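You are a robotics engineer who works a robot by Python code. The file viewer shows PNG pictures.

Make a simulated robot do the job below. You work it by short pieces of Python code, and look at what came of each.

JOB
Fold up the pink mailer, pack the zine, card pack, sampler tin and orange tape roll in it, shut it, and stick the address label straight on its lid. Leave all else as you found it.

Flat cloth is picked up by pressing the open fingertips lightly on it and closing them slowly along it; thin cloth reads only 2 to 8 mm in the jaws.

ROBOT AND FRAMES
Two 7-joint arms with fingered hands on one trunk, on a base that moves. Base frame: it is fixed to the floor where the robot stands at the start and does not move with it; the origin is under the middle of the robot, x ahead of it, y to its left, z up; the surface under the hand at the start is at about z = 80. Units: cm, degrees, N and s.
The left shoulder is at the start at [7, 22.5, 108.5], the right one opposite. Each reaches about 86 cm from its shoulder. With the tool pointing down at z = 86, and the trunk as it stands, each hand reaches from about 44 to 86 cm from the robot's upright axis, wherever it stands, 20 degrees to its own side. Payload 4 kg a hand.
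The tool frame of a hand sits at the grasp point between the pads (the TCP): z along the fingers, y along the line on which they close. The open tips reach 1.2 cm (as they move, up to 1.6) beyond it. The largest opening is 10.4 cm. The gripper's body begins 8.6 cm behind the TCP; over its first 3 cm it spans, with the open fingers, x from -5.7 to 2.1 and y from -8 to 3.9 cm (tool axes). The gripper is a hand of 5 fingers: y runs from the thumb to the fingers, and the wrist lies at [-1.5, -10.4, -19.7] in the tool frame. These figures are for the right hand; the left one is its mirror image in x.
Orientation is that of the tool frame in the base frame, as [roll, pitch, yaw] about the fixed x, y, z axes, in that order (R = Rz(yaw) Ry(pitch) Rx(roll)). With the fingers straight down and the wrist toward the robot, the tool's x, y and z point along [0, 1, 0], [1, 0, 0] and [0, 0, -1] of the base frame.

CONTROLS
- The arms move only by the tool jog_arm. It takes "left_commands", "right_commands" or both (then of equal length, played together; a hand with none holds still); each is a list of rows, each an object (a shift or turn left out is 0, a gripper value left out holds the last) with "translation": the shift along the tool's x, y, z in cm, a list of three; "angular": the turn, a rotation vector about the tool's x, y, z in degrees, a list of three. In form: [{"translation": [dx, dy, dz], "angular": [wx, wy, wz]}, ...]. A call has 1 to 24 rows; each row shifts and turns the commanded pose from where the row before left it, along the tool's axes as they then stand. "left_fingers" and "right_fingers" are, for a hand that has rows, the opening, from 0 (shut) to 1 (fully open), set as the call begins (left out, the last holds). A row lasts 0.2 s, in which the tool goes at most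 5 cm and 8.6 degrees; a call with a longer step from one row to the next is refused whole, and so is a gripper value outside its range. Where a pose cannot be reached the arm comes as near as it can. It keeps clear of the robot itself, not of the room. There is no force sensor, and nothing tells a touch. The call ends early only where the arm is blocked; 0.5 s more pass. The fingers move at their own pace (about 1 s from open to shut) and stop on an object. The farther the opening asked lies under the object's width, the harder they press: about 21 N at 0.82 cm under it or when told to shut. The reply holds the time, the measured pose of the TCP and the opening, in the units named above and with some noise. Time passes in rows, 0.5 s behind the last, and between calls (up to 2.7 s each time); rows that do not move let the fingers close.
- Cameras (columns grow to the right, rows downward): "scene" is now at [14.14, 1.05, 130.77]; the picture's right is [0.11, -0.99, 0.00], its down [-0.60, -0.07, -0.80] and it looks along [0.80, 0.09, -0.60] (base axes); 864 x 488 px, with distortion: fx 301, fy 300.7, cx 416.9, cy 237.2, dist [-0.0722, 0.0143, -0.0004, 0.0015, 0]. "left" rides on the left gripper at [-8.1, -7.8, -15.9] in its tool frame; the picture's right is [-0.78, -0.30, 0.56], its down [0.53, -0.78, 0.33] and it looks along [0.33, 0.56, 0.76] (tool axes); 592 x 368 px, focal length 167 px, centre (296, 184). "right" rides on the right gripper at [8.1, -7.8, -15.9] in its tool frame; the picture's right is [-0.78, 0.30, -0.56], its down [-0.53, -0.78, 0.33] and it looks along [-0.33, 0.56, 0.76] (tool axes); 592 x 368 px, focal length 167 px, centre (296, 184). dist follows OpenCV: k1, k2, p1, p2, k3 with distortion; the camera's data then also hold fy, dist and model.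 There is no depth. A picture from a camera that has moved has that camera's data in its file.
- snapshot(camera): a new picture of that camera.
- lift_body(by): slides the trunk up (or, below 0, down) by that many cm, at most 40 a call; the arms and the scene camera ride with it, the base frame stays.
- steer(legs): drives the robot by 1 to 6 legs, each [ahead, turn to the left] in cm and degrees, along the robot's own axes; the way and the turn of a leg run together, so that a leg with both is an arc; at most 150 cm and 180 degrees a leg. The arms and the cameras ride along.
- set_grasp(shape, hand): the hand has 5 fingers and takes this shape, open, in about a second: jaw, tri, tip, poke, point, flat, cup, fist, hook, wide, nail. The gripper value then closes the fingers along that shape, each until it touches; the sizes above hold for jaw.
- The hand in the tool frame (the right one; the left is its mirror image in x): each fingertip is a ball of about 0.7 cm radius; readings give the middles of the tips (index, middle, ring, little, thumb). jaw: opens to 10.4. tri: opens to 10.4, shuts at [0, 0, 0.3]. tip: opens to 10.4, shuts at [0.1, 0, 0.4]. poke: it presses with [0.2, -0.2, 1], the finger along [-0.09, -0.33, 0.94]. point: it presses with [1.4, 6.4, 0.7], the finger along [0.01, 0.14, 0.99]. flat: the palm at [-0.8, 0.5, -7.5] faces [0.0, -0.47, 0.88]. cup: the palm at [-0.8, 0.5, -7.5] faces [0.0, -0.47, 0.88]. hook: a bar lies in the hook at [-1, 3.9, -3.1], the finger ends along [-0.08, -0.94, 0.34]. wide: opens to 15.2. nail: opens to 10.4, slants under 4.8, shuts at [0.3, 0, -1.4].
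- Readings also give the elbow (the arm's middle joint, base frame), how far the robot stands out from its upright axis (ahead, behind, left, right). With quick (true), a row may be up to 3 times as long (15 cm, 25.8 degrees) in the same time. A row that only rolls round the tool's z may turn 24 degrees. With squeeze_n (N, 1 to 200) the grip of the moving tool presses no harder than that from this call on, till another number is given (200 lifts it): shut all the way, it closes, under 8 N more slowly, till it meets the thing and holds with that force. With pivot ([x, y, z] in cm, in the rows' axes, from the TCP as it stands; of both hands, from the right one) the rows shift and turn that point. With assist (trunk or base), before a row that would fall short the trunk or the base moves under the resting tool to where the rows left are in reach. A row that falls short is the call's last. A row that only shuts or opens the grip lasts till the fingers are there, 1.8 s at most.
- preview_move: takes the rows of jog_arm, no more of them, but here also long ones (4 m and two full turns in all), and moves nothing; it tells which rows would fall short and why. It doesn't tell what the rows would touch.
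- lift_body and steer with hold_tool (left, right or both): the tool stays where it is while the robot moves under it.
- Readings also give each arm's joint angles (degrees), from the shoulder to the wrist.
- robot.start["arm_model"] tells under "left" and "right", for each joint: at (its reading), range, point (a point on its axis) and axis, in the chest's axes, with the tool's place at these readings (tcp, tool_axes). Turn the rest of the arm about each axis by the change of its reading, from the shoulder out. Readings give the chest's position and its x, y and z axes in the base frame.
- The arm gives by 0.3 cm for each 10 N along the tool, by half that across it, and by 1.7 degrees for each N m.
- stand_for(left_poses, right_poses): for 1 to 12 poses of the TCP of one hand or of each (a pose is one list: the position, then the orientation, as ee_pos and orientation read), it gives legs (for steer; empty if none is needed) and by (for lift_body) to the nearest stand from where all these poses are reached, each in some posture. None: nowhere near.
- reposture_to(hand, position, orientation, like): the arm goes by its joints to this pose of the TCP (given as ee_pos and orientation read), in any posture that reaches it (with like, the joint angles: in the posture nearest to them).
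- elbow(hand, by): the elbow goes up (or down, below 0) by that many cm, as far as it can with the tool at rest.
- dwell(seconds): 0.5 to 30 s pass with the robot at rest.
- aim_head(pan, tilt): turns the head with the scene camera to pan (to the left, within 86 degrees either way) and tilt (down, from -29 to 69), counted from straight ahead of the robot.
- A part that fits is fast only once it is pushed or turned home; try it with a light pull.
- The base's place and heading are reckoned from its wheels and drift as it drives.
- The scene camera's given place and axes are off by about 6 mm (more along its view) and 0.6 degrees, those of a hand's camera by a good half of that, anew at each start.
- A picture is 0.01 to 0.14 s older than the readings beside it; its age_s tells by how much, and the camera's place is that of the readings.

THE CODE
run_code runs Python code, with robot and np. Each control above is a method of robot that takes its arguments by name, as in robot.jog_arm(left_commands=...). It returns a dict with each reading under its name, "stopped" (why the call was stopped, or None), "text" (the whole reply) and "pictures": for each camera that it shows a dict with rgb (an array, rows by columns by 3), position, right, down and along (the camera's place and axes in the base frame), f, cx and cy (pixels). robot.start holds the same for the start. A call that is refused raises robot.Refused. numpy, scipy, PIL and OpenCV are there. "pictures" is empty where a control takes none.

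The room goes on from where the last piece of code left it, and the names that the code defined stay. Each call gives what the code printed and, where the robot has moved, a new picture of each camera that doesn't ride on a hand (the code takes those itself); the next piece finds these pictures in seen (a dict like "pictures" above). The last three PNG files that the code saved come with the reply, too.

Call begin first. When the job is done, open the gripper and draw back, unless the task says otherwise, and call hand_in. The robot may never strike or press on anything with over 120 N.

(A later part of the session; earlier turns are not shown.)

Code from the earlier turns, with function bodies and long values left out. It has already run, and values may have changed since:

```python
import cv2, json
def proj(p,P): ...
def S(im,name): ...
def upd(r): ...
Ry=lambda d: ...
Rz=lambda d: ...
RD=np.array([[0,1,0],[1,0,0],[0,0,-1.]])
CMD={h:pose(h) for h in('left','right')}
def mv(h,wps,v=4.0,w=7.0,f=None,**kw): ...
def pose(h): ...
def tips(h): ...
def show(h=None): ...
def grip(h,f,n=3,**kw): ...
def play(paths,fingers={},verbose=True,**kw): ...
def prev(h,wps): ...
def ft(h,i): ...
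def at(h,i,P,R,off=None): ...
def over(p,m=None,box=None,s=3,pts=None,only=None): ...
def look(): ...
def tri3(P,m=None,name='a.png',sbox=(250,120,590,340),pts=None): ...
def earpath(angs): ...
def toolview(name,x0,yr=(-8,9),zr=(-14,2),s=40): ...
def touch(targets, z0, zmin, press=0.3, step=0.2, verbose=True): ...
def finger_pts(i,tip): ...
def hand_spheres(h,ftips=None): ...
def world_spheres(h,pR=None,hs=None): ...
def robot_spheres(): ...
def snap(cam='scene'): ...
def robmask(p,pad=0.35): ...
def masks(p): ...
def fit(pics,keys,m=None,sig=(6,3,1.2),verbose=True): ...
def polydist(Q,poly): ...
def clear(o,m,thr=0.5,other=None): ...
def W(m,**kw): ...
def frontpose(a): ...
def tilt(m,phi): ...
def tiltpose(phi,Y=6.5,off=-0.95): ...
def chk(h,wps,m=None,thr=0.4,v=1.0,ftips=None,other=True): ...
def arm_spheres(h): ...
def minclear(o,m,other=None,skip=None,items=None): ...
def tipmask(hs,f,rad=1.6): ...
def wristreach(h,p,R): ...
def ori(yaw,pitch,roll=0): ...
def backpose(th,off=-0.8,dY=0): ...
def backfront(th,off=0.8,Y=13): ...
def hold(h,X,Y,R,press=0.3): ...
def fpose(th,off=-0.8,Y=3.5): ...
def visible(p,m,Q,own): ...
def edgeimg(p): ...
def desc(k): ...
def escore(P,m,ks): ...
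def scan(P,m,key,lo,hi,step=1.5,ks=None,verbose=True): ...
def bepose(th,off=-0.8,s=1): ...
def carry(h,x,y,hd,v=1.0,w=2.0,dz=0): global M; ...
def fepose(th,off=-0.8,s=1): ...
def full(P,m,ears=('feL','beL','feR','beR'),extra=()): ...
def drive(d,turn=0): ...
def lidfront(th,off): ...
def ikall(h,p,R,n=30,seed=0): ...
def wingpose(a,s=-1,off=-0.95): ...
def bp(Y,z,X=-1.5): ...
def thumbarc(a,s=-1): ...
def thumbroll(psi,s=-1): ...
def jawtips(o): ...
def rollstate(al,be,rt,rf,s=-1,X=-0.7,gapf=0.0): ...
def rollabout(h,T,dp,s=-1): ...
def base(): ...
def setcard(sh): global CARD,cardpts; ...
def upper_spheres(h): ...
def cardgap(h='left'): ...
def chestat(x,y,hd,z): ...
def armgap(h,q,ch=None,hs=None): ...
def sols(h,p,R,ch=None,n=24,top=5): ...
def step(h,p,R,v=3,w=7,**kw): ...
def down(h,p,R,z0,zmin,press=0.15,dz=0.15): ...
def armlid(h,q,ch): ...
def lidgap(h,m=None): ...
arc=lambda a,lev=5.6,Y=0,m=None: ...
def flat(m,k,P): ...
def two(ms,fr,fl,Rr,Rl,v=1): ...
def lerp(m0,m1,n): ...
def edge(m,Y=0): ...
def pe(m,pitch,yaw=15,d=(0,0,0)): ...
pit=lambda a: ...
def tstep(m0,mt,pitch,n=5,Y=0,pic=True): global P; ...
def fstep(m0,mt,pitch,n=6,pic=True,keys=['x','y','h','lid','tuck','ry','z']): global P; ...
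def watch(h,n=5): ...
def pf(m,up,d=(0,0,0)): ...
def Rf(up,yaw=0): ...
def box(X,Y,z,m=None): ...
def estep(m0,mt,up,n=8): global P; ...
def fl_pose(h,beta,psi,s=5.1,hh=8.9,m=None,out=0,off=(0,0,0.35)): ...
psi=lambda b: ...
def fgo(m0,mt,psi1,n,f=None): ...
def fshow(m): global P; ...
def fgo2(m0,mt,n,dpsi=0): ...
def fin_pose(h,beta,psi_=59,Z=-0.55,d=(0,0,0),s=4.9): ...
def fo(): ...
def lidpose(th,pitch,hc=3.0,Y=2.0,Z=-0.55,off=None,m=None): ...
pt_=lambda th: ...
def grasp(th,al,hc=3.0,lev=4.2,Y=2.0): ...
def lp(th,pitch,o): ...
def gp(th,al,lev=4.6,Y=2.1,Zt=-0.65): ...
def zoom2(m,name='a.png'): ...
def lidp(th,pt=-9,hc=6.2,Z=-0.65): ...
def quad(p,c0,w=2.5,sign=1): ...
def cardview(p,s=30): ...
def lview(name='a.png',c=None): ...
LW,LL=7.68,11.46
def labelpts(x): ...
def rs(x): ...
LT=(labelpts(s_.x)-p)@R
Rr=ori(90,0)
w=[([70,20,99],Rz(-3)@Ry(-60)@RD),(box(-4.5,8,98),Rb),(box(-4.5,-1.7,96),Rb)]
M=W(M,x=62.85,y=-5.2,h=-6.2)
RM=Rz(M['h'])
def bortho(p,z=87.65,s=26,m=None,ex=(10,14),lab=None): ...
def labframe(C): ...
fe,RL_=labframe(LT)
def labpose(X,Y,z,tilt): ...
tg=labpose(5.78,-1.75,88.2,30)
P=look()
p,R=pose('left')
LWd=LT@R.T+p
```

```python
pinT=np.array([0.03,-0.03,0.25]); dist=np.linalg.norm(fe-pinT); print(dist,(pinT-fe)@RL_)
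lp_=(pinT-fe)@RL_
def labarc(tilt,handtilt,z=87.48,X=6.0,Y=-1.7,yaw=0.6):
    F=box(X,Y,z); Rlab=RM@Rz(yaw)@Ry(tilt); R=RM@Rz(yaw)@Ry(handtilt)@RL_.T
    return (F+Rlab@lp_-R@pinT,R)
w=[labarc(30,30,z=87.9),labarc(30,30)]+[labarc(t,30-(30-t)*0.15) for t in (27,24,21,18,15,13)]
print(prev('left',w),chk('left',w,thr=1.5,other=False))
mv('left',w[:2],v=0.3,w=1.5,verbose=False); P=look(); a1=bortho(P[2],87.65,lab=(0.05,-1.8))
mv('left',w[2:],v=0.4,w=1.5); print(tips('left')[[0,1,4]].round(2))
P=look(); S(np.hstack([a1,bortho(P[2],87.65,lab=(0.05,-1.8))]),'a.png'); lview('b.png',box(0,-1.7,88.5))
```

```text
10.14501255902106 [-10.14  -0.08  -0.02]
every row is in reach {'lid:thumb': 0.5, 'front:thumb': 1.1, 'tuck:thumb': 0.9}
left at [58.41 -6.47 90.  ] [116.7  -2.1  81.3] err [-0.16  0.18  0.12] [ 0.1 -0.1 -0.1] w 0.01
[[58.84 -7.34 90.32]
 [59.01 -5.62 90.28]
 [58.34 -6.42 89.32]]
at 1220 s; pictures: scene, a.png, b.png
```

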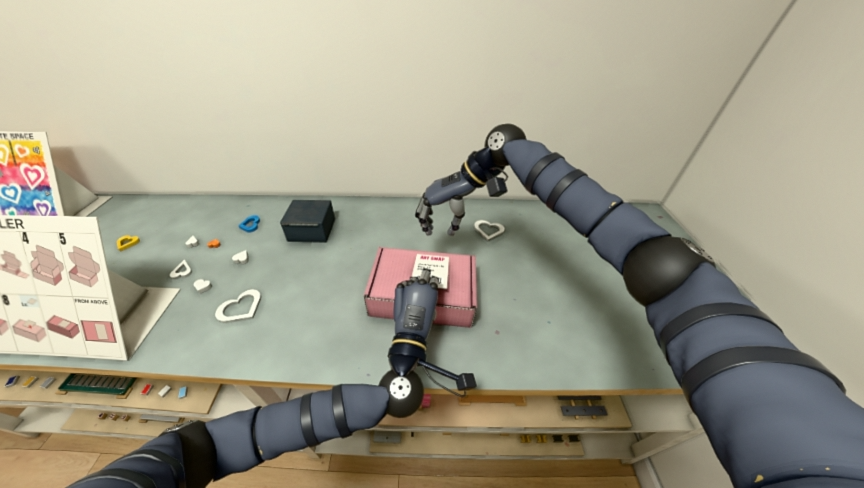

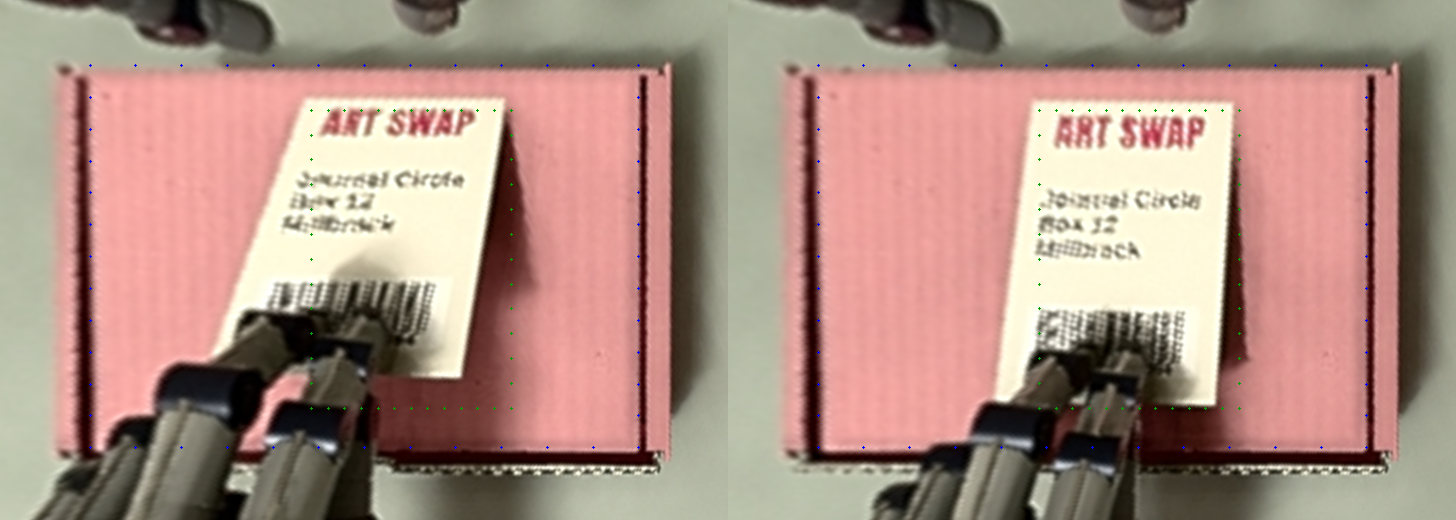

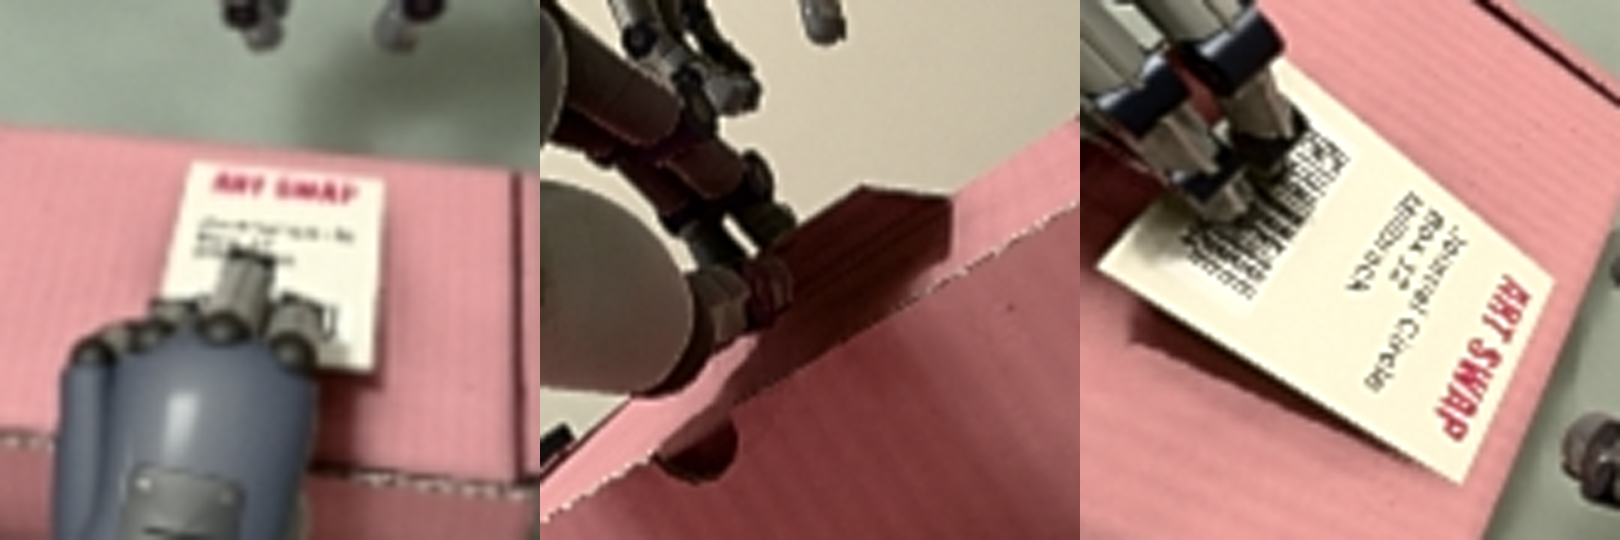

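```python
Rr=ori(82.6,0); o=(ft('right',0)+ft('right',4))/2; c=box(4.9,-1.6,88)
p1=at('right',0,[c[0],c[1],90.5],Rr,o); print(prev('right',[p1]),clear(world_spheres('right',at('right',0,[c[0],c[1],88.3],Rr,o)),M,2,world_spheres('left')))
mv('right',[p1],v=1.5,verbose=False)
pc=at('right',0,[c[0],c[1],89.1],Rr,o)[0]
zc=down('right',pc,Rr,pc[2],pc[2]-1.4,press=0.33,dz=0.2)
print((((tips('right')-[M['x'],M['y'],0])@RM)).round(2)); print(tips('left')[[0,1,4]].round(2))
P=look(); lview('b.png',box(0,-1.7,88.5))
```

```text
every row is in reach {'back:idx': 1.8, 'back:mid': 0.2, 'back:ring': 0.5, 'back:thumb': 1.7, 'lid:idx': -0.0, 'lid:mid': -0.1, 'lid:ring': 0.5, 'lid:thumb': -0.2}
-0.044999999999987494
(np.float64(89.21), np.float64(0.16), [89.01, 88.95, 89.02])
(np.float64(89.01), np.float64(0.43), [88.98, 89.04, 89.08])
[[ 4.72  0.79 88.98]
 [ 6.46  0.53 89.04]
 [ 7.99  0.53 89.35]
 [ 9.65  0.5  90.6 ]
 [ 4.71 -3.84 89.08]]
[[58.78 -7.41 90.25]
 [58.96 -5.62 90.3 ]
 [58.38 -6.41 89.21]]
at 1223 s; pictures: scene, b.png
```

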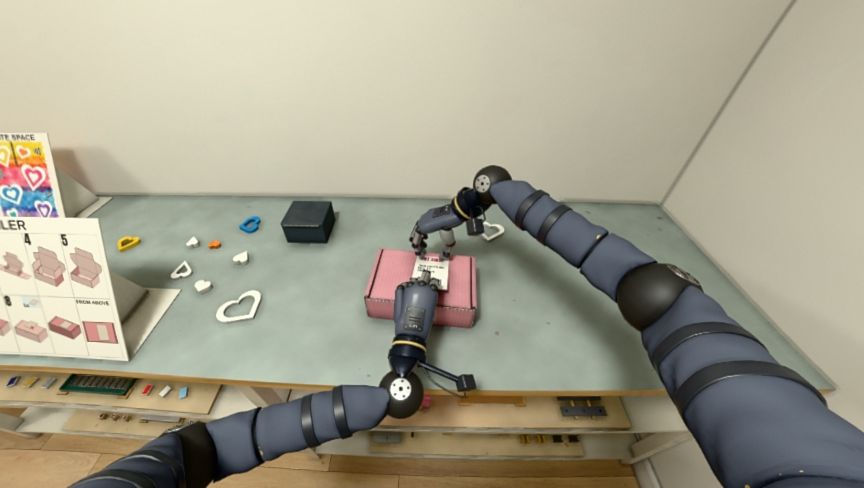

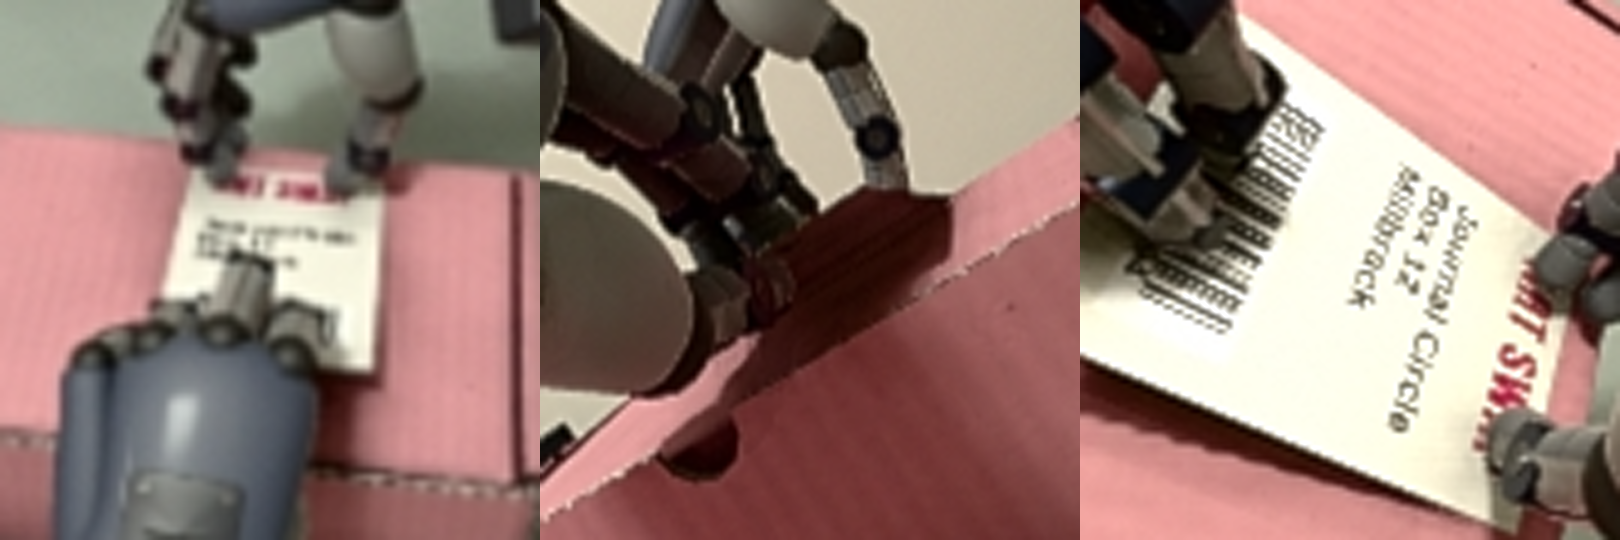

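```python
p,R=CMD['right']; mv('right',[(p-[0,0,0.25],R)],v=0.3)
p,R=CMD['left']
play({'left':[(p+[0,0,0.1],R),(p+[0,0,0.2],R),(p+[0,0,0.25],R),(p+[0,0,0.25],R)]},{'left':0.1}); print(tips('left')[[0,1,4]].round(2))
P=look(); lview('a.png',box(0,-1.7,88.5))
ex=RM[:,0]
mv('left',[(p+[0,0,0.25]-ex*1.5,R),(p+[0,0,0.4]-ex*3.5,R)],v=0.35); 
P=look(); lview('b.png',box(0,-1.7,88.5)); print(tips('right')[[0,1,4],2].round(2))
S(np.hstack([bortho(P[0],87.8,lab=(0.05,-1.8)),bortho(P[2],87.8,lab=(0.05,-1.8))]),'c.png')
```

```text
right at [67.71 -7.19 89.4 ] [179.8   0.1 166.7] err [-0.18  0.17  0.64] [ 0.2 -0.1  0.3] w 3.07
left at [58.31 -6.51 90.29] [117.   -2.1  81.3] err [-0.26  0.14  0.16] [ 0.2  0.2 -0.1] w 1.25
[[59.02 -7.53 91.08]
 [59.31 -5.77 91.16]
 [57.89 -6.45 88.77]]
left at [54.79 -6.15 90.46] [116.9  -2.1  81.3] err [-0.3   0.13  0.18] [ 0.1  0.1 -0.1] w 1.11
[88.52 88.5  88.65]
at 1228 s; pictures: scene, a.png, b.png, c.png
```

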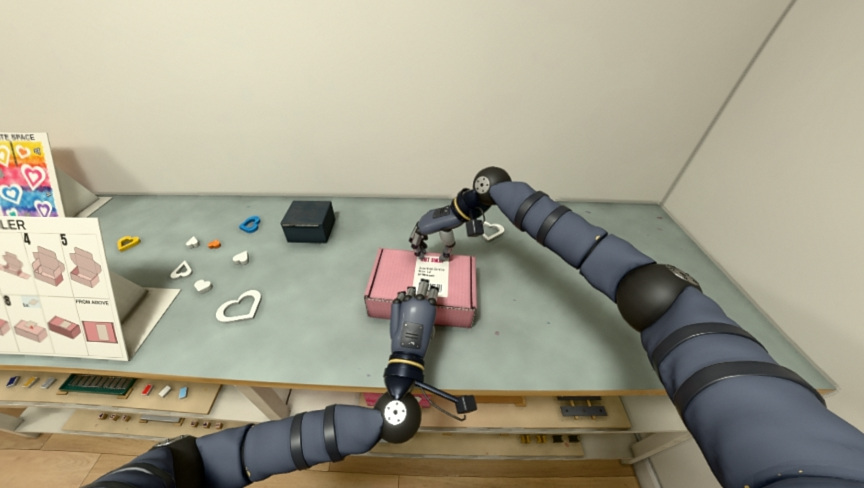

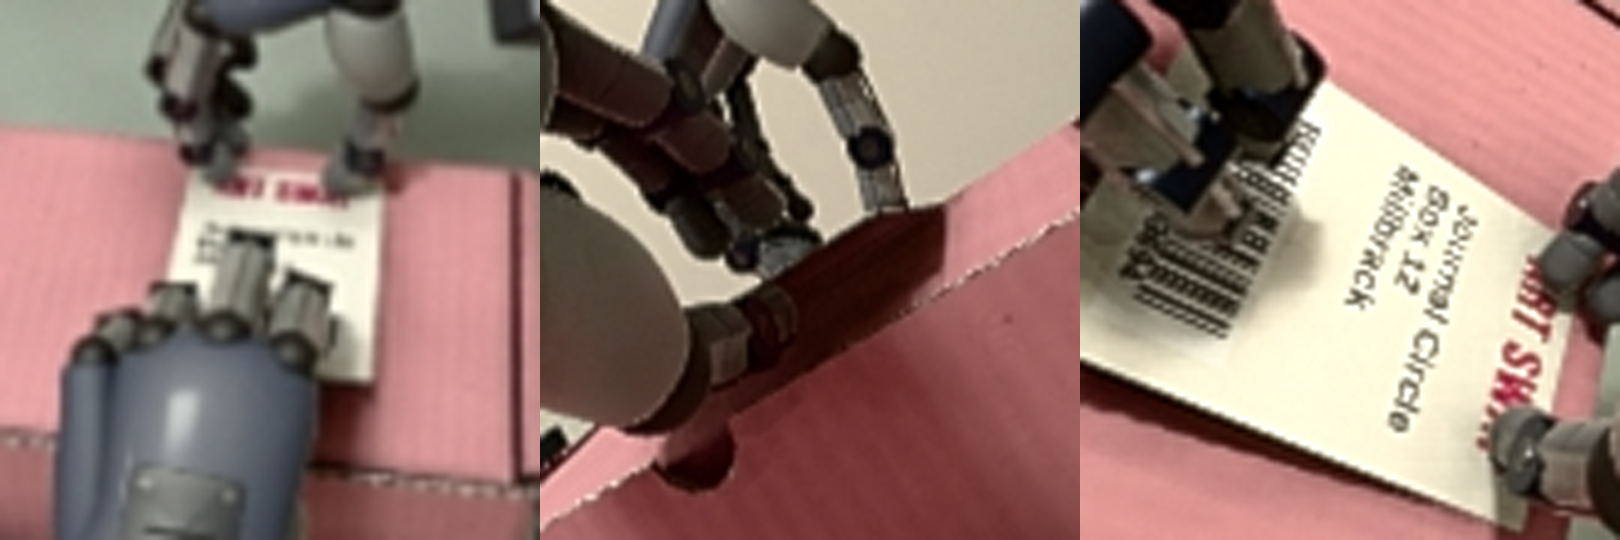

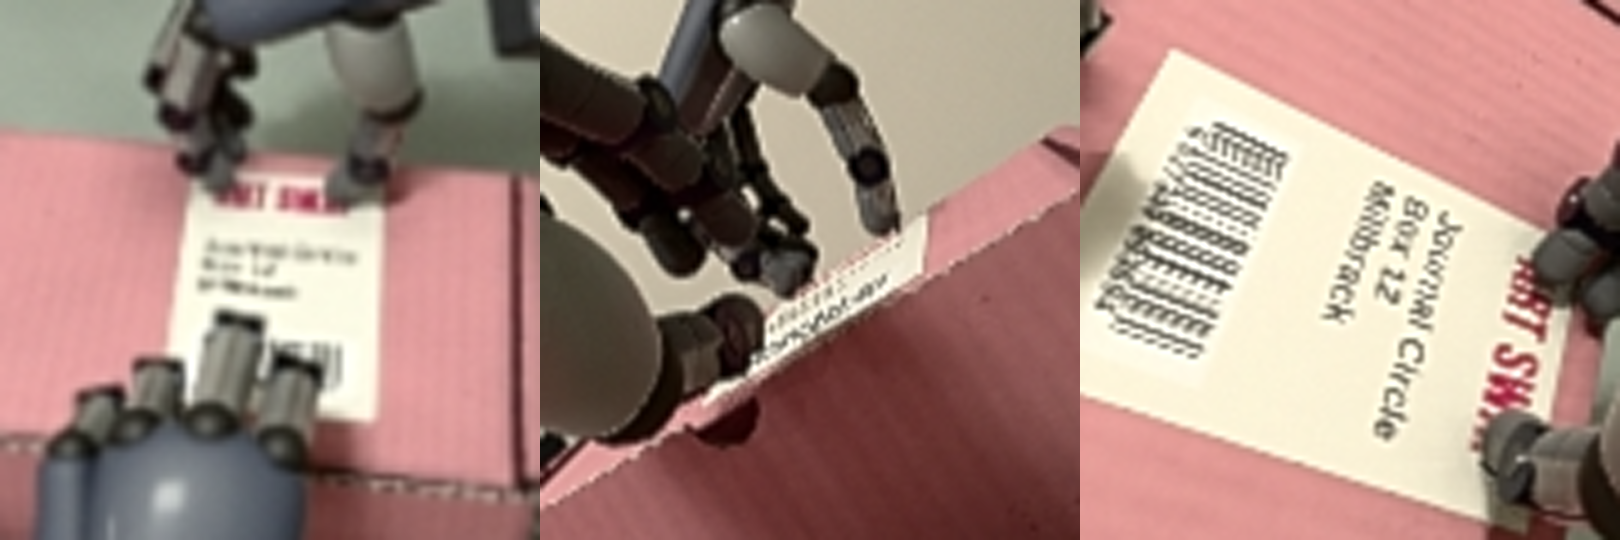

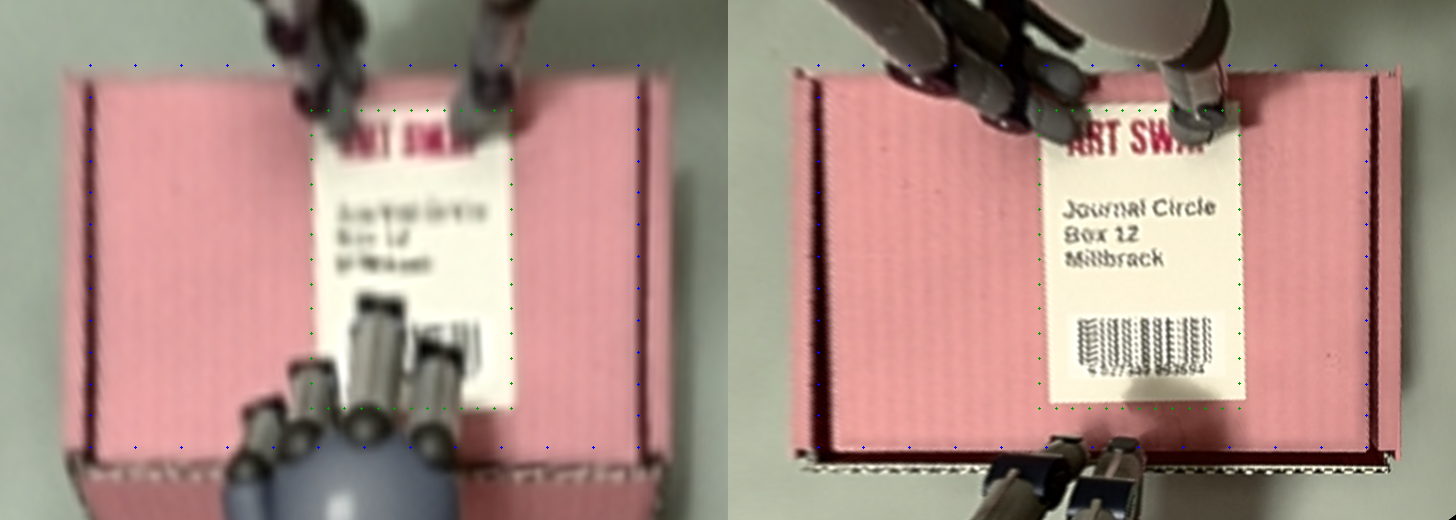

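```python
p,R=CMD['left']; w=[(p-ex*2+[0,1,4],R),([56,16,98],Rz(-30)@Ry(-45)@RD)]; print(prev('left',w)); mv('left',w,v=2,w=5); show('left')
def press(X,Y=-1.8,depth=1.2,hold=1.2):
    c=box(X,Y,88); zt=87.85-0.025*(7-X)+0.72
    mv('right',[at('right',0,[c[0],c[1],zt+1.2],Rr,o)],v=1.5,verbose=False)
    mv('right',[at('right',0,[c[0],c[1],zt+0.2],Rr,o),at('right',0,[c[0],c[1],zt-depth],Rr,o)],v=0.35,verbose=False)
    upd(robot.dwell(seconds=hold)); print(X,(pose('right')[0]-CMD['right'][0]).round(2),(((tips('right')[[0,1,4]]-[M['x'],M['y'],0])@RM)).round(2).tolist())
    mv('right',[at('right',0,[c[0],c[1],zt+1.2],Rr,o)],v=0.6,verbose=False)
p,R=CMD['right']; mv('right',[(p-[0,0,0.8],R)],v=0.3); upd(robot.dwell(seconds=1.2)); mv('right',[(p+[0,0,2.2],R)],v=0.6,verbose=False)
for X in (2.2,-0.6,-2.8,-4.6): press(X)
mv('right',[(box(5,-3,97),Rr)],v=2)
P=look(); S(np.hstack([bortho(P[0],87.8,lab=(0.05,-1.8)),bortho(P[2],87.8,lab=(0.05,-1.8))]),'c.png')
```

```text
every row is in reach
left at [55.75 16.1  98.27] [134.7   0.2  60.2] err [-0.25  0.1   0.27] [-0.3 -0.2  0.2] w 1.12
left [55.75 16.1  98.27] [134.7   0.2  60.2] w 1.12 tri q [ 36.2  74.9 -58.9 127.  -26.2 -19.5  96.3] elb [ 16.7   50.12 110.58]
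right at [67.86 -7.33 88.95] [180.    0.3 166.6] err [-0.04  0.03  0.99] [-0.1 -0.3  0.2] w 3.17
2.2 [-0.04  0.01  1.25] [[2.16, 0.59, 88.48], [3.91, 0.34, 88.43], [2.14, -4.19, 88.55]]
-0.6 [-0.04  0.1   1.3 ] [[-0.58, 0.59, 88.43], [1.09, 0.37, 88.51], [-0.57, -4.04, 88.44]]
-2.8 [-0.03  0.01  1.19] [[-2.72, 0.47, 88.24], [-1.08, 0.2, 88.27], [-2.77, -4.18, 88.31]]
-4.6 [ 0.01 -0.    1.3 ] [[-4.57, 0.49, 88.32], [-2.84, 0.31, 88.31], [-4.55, -4.17, 88.39]]
right at [67.27 -8.77 96.91] [-179.8   -0.1  166.7] err [-0.23 -0.05 -0.09] [-0.2  0.1  0.3] w 3.11
at 1257 s; pictures: scene, c.png
```

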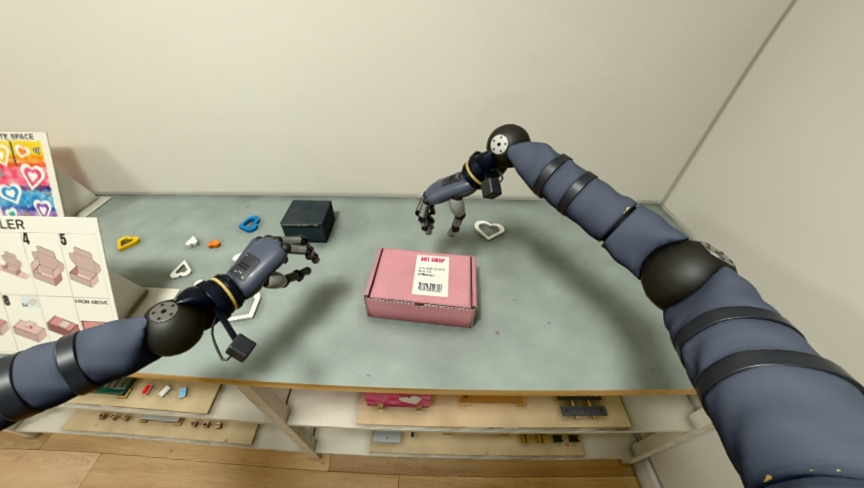

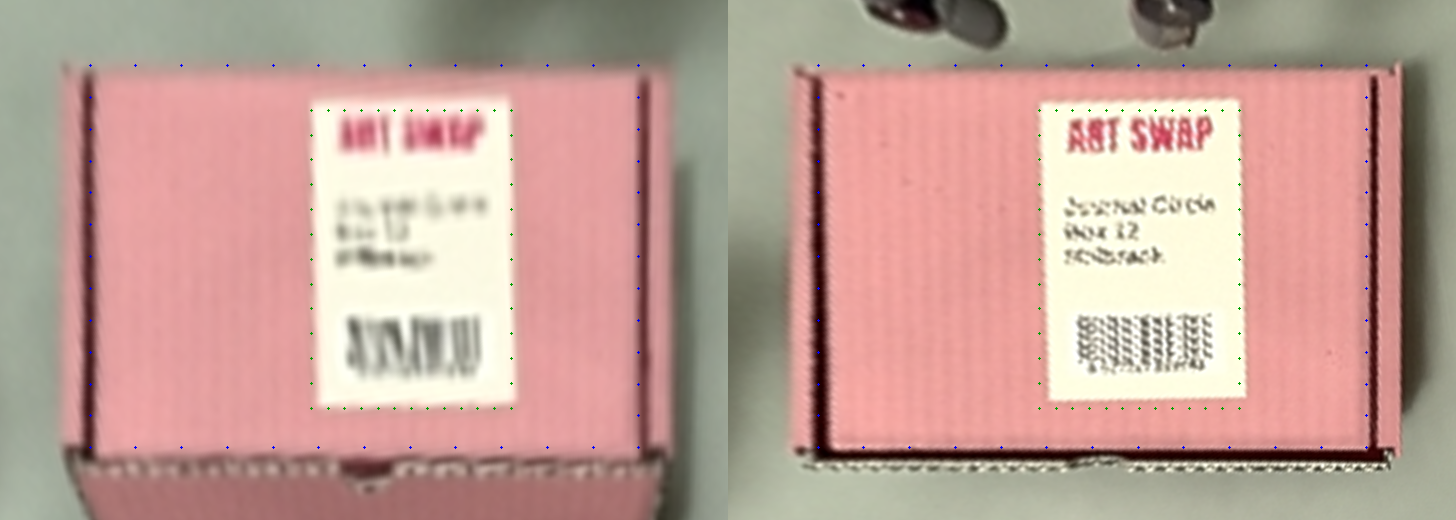

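```python
before=bortho(P[2],87.8,lab=(0.05,-1.8)); pv=CMD['right']
c=box(0.3,-1.8,88); zt=88.42
mv('right',[at('right',0,[c[0],c[1],zt+1.2],Rr,o)],v=1.5,verbose=False)
mv('right',[at('right',0,[c[0],c[1],zt-0.3],Rr,o)],v=0.3)
c2=box(-0.6,-1.8,88)
mv('right',[at('right',0,[c2[0],c2[1],zt-0.3],Rr,o,)],v=0.2)
mv('right',[at('right',0,[c2[0],c2[1],zt+1.5],Rr,o,)],v=0.5,verbose=False)
mv('right',[pv],v=2,verbose=False)
P=look(); S(np.hstack([before,bortho(P[2],87.8,lab=(0.05,-1.8))]),'c.png')
```

```text
right at [63.21 -7.22 88.75] [-180.     0.2  166.6] err [-0.08 -0.16  0.31] [-0.  -0.2  0.2] w 3.13
right at [62.4  -7.07 88.84] [-180.     0.5  166.7] err [-0.01 -0.1   0.41] [-0.1 -0.5  0.3] w 3.1
at 1264 s; pictures: scene, c.png
```

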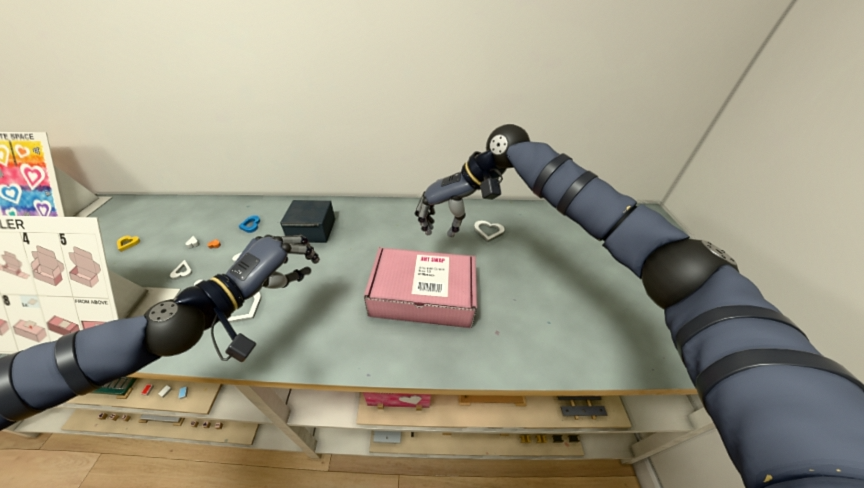

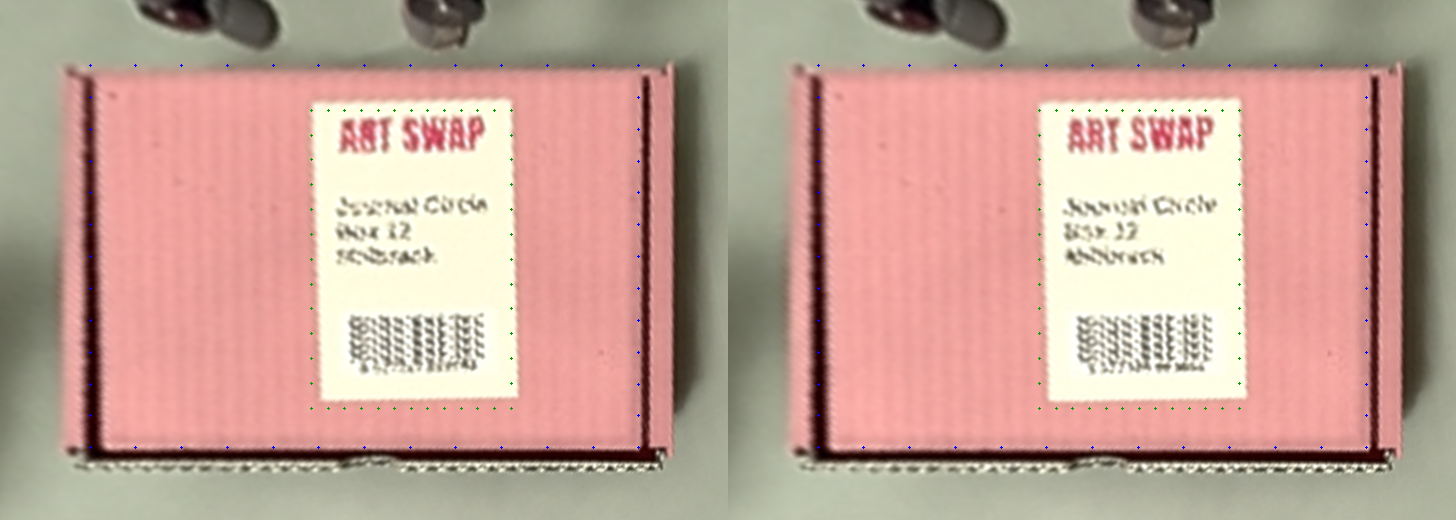

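```python
show()
p,R=pose('right')
ok=step('right',p+np.array([0,0,7]),R)
print(ok)
if ok:
    print(step('right',[60,-24,108],Rz(40)@RD))
print(step('left',[58,22,108],Rz(-30)@Ry(-30)@RD))
```

```text
left [55.85 16.03 98.26] [134.8   0.1  60.1] w 1.12 tri q [ 36.1  75.  -58.7 127.  -26.4 -19.4  96.5] elb [ 16.69  49.93 110.41]
right [67.21 -8.66 96.96] [-179.7   -0.1  166.7] w 3.17 jaw q [ 77.1  22.8 -68.1  65.5  94.5 -70.7 -39. ] elb [ 41.36 -37.05 111.84]
right [ 67.06  -8.77 104.09] [-179.8    0.   166.7] w 3.17 jaw q [ 83.   22.4 -65.4  66.   95.8 -76.8 -35.4] elb [ 42.43 -37.05 115.41]
   gap 59.4
True
right [ 59.83 -24.13 108.14] [179.9   0.2 129.9] w 3.17 jaw q [ 85.4  54.9 -66.  102.6  86.4 -73.6   8.2] elb [ 31.62 -52.19 117.03]
   gap 75.6
True
left [ 57.83  22.23 108.23] [149.9  -0.3  59.8] w 1.12 tri q [ 87.4  81.3 -84.  121.1  73.4 -27.4  19.4] elb [ 16.94  50.77 118.37]
   gap 27.4
True
at 1268 s; pictures: scene
```

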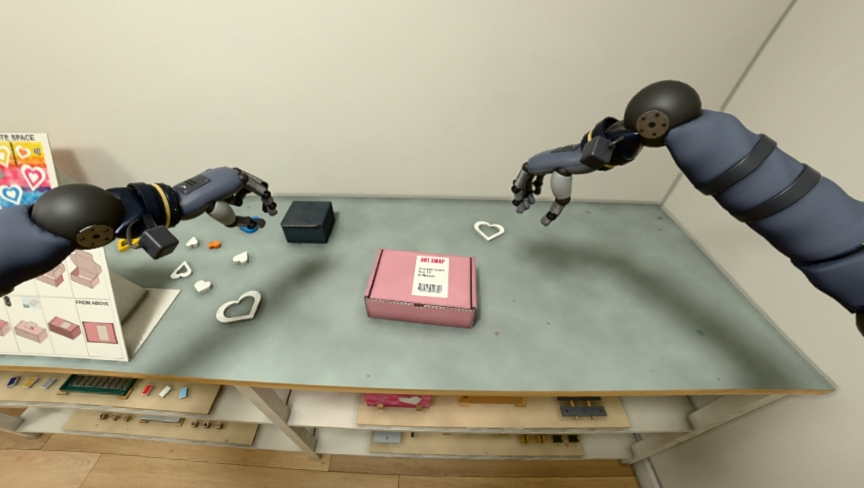

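```python
grip('left',1.0,4,squeeze_n=200); grip('right',1.0,4,squeeze_n=200)
robot.dwell(seconds=5)
show()
import cv2
from PIL import Image
ps=look()
im=ps[0]['rgb'][220:350,340:510]
Image.fromarray(cv2.resize(np.ascontiguousarray(im),None,fx=6,fy=6,interpolation=cv2.INTER_CUBIC)).save('final.png')
Image.fromarray(np.hstack([ps[1]['rgb'],ps[2]['rgb']])).save('final_h.png')
```

```text
left at [ 57.84  22.19 108.21] [149.9  -0.   59.7] err [-0.16  0.19  0.21] [-0.1 -0.1 -0.3] w 9.73
right at [ 59.88 -24.04 108.04] [180.    0.2 129.9] err [-0.12 -0.04  0.04] [-0.2 -0.1 -0.1] w 9.66
left [ 57.84  22.19 108.21] [149.9  -0.   59.7] w 9.73 tri q [ 87.2  81.3 -84.  121.1  73.1 -27.3  19.7] elb [ 16.86  50.93 118.44]
right [ 59.88 -24.04 108.04] [180.    0.2 129.9] w 9.66 jaw q [ 83.5  54.7 -64.5 102.8  85.5 -73.8   7.9] elb [ 31.78 -52.29 117.18]
at 1286 s; pictures: scene, final.png, final_h.png
```

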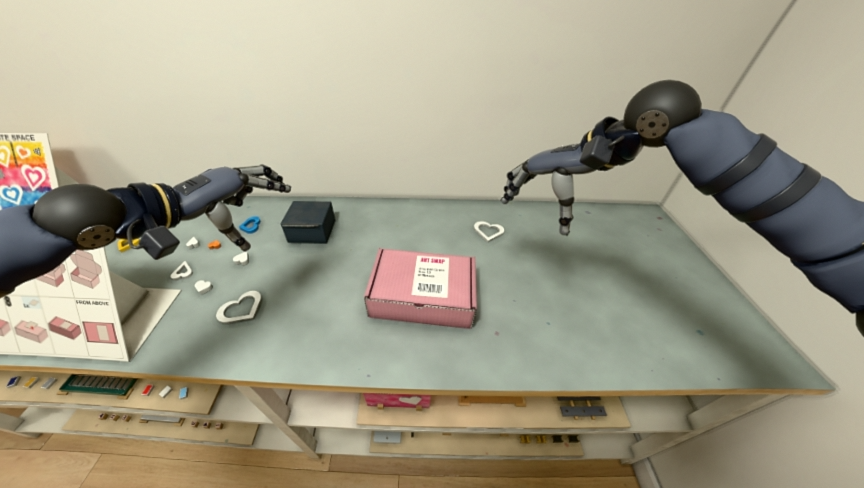

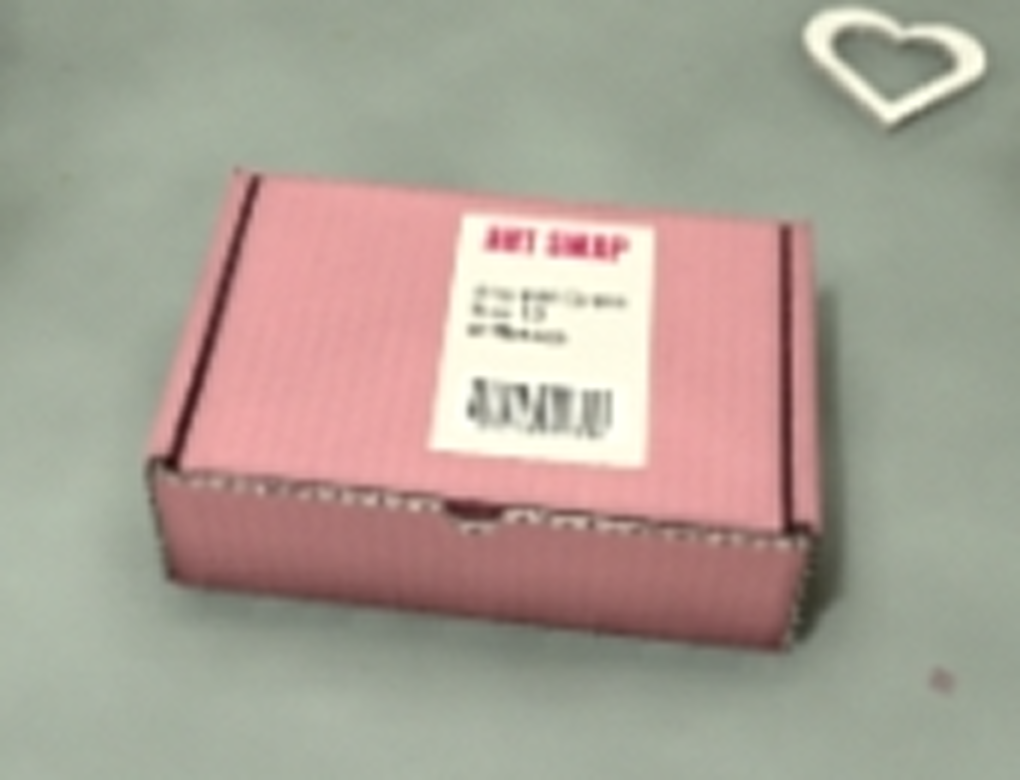

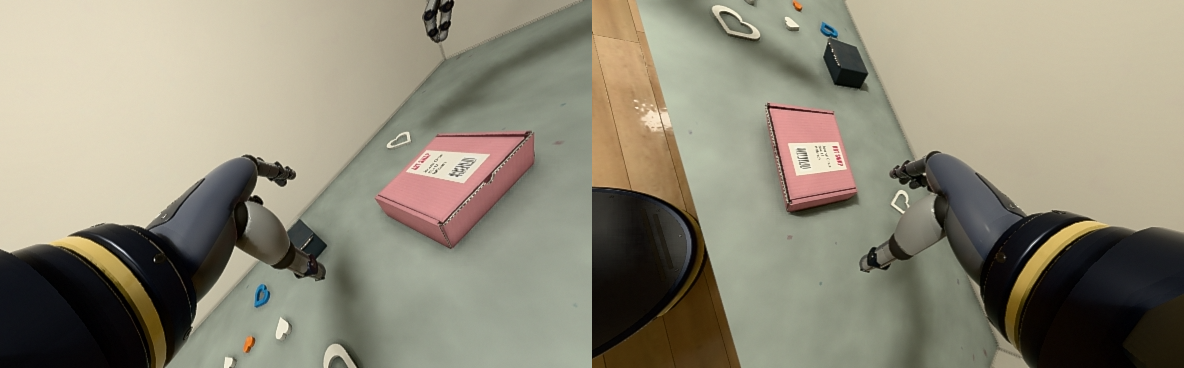

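Request:
hand_in()

```text
Handed in.
```

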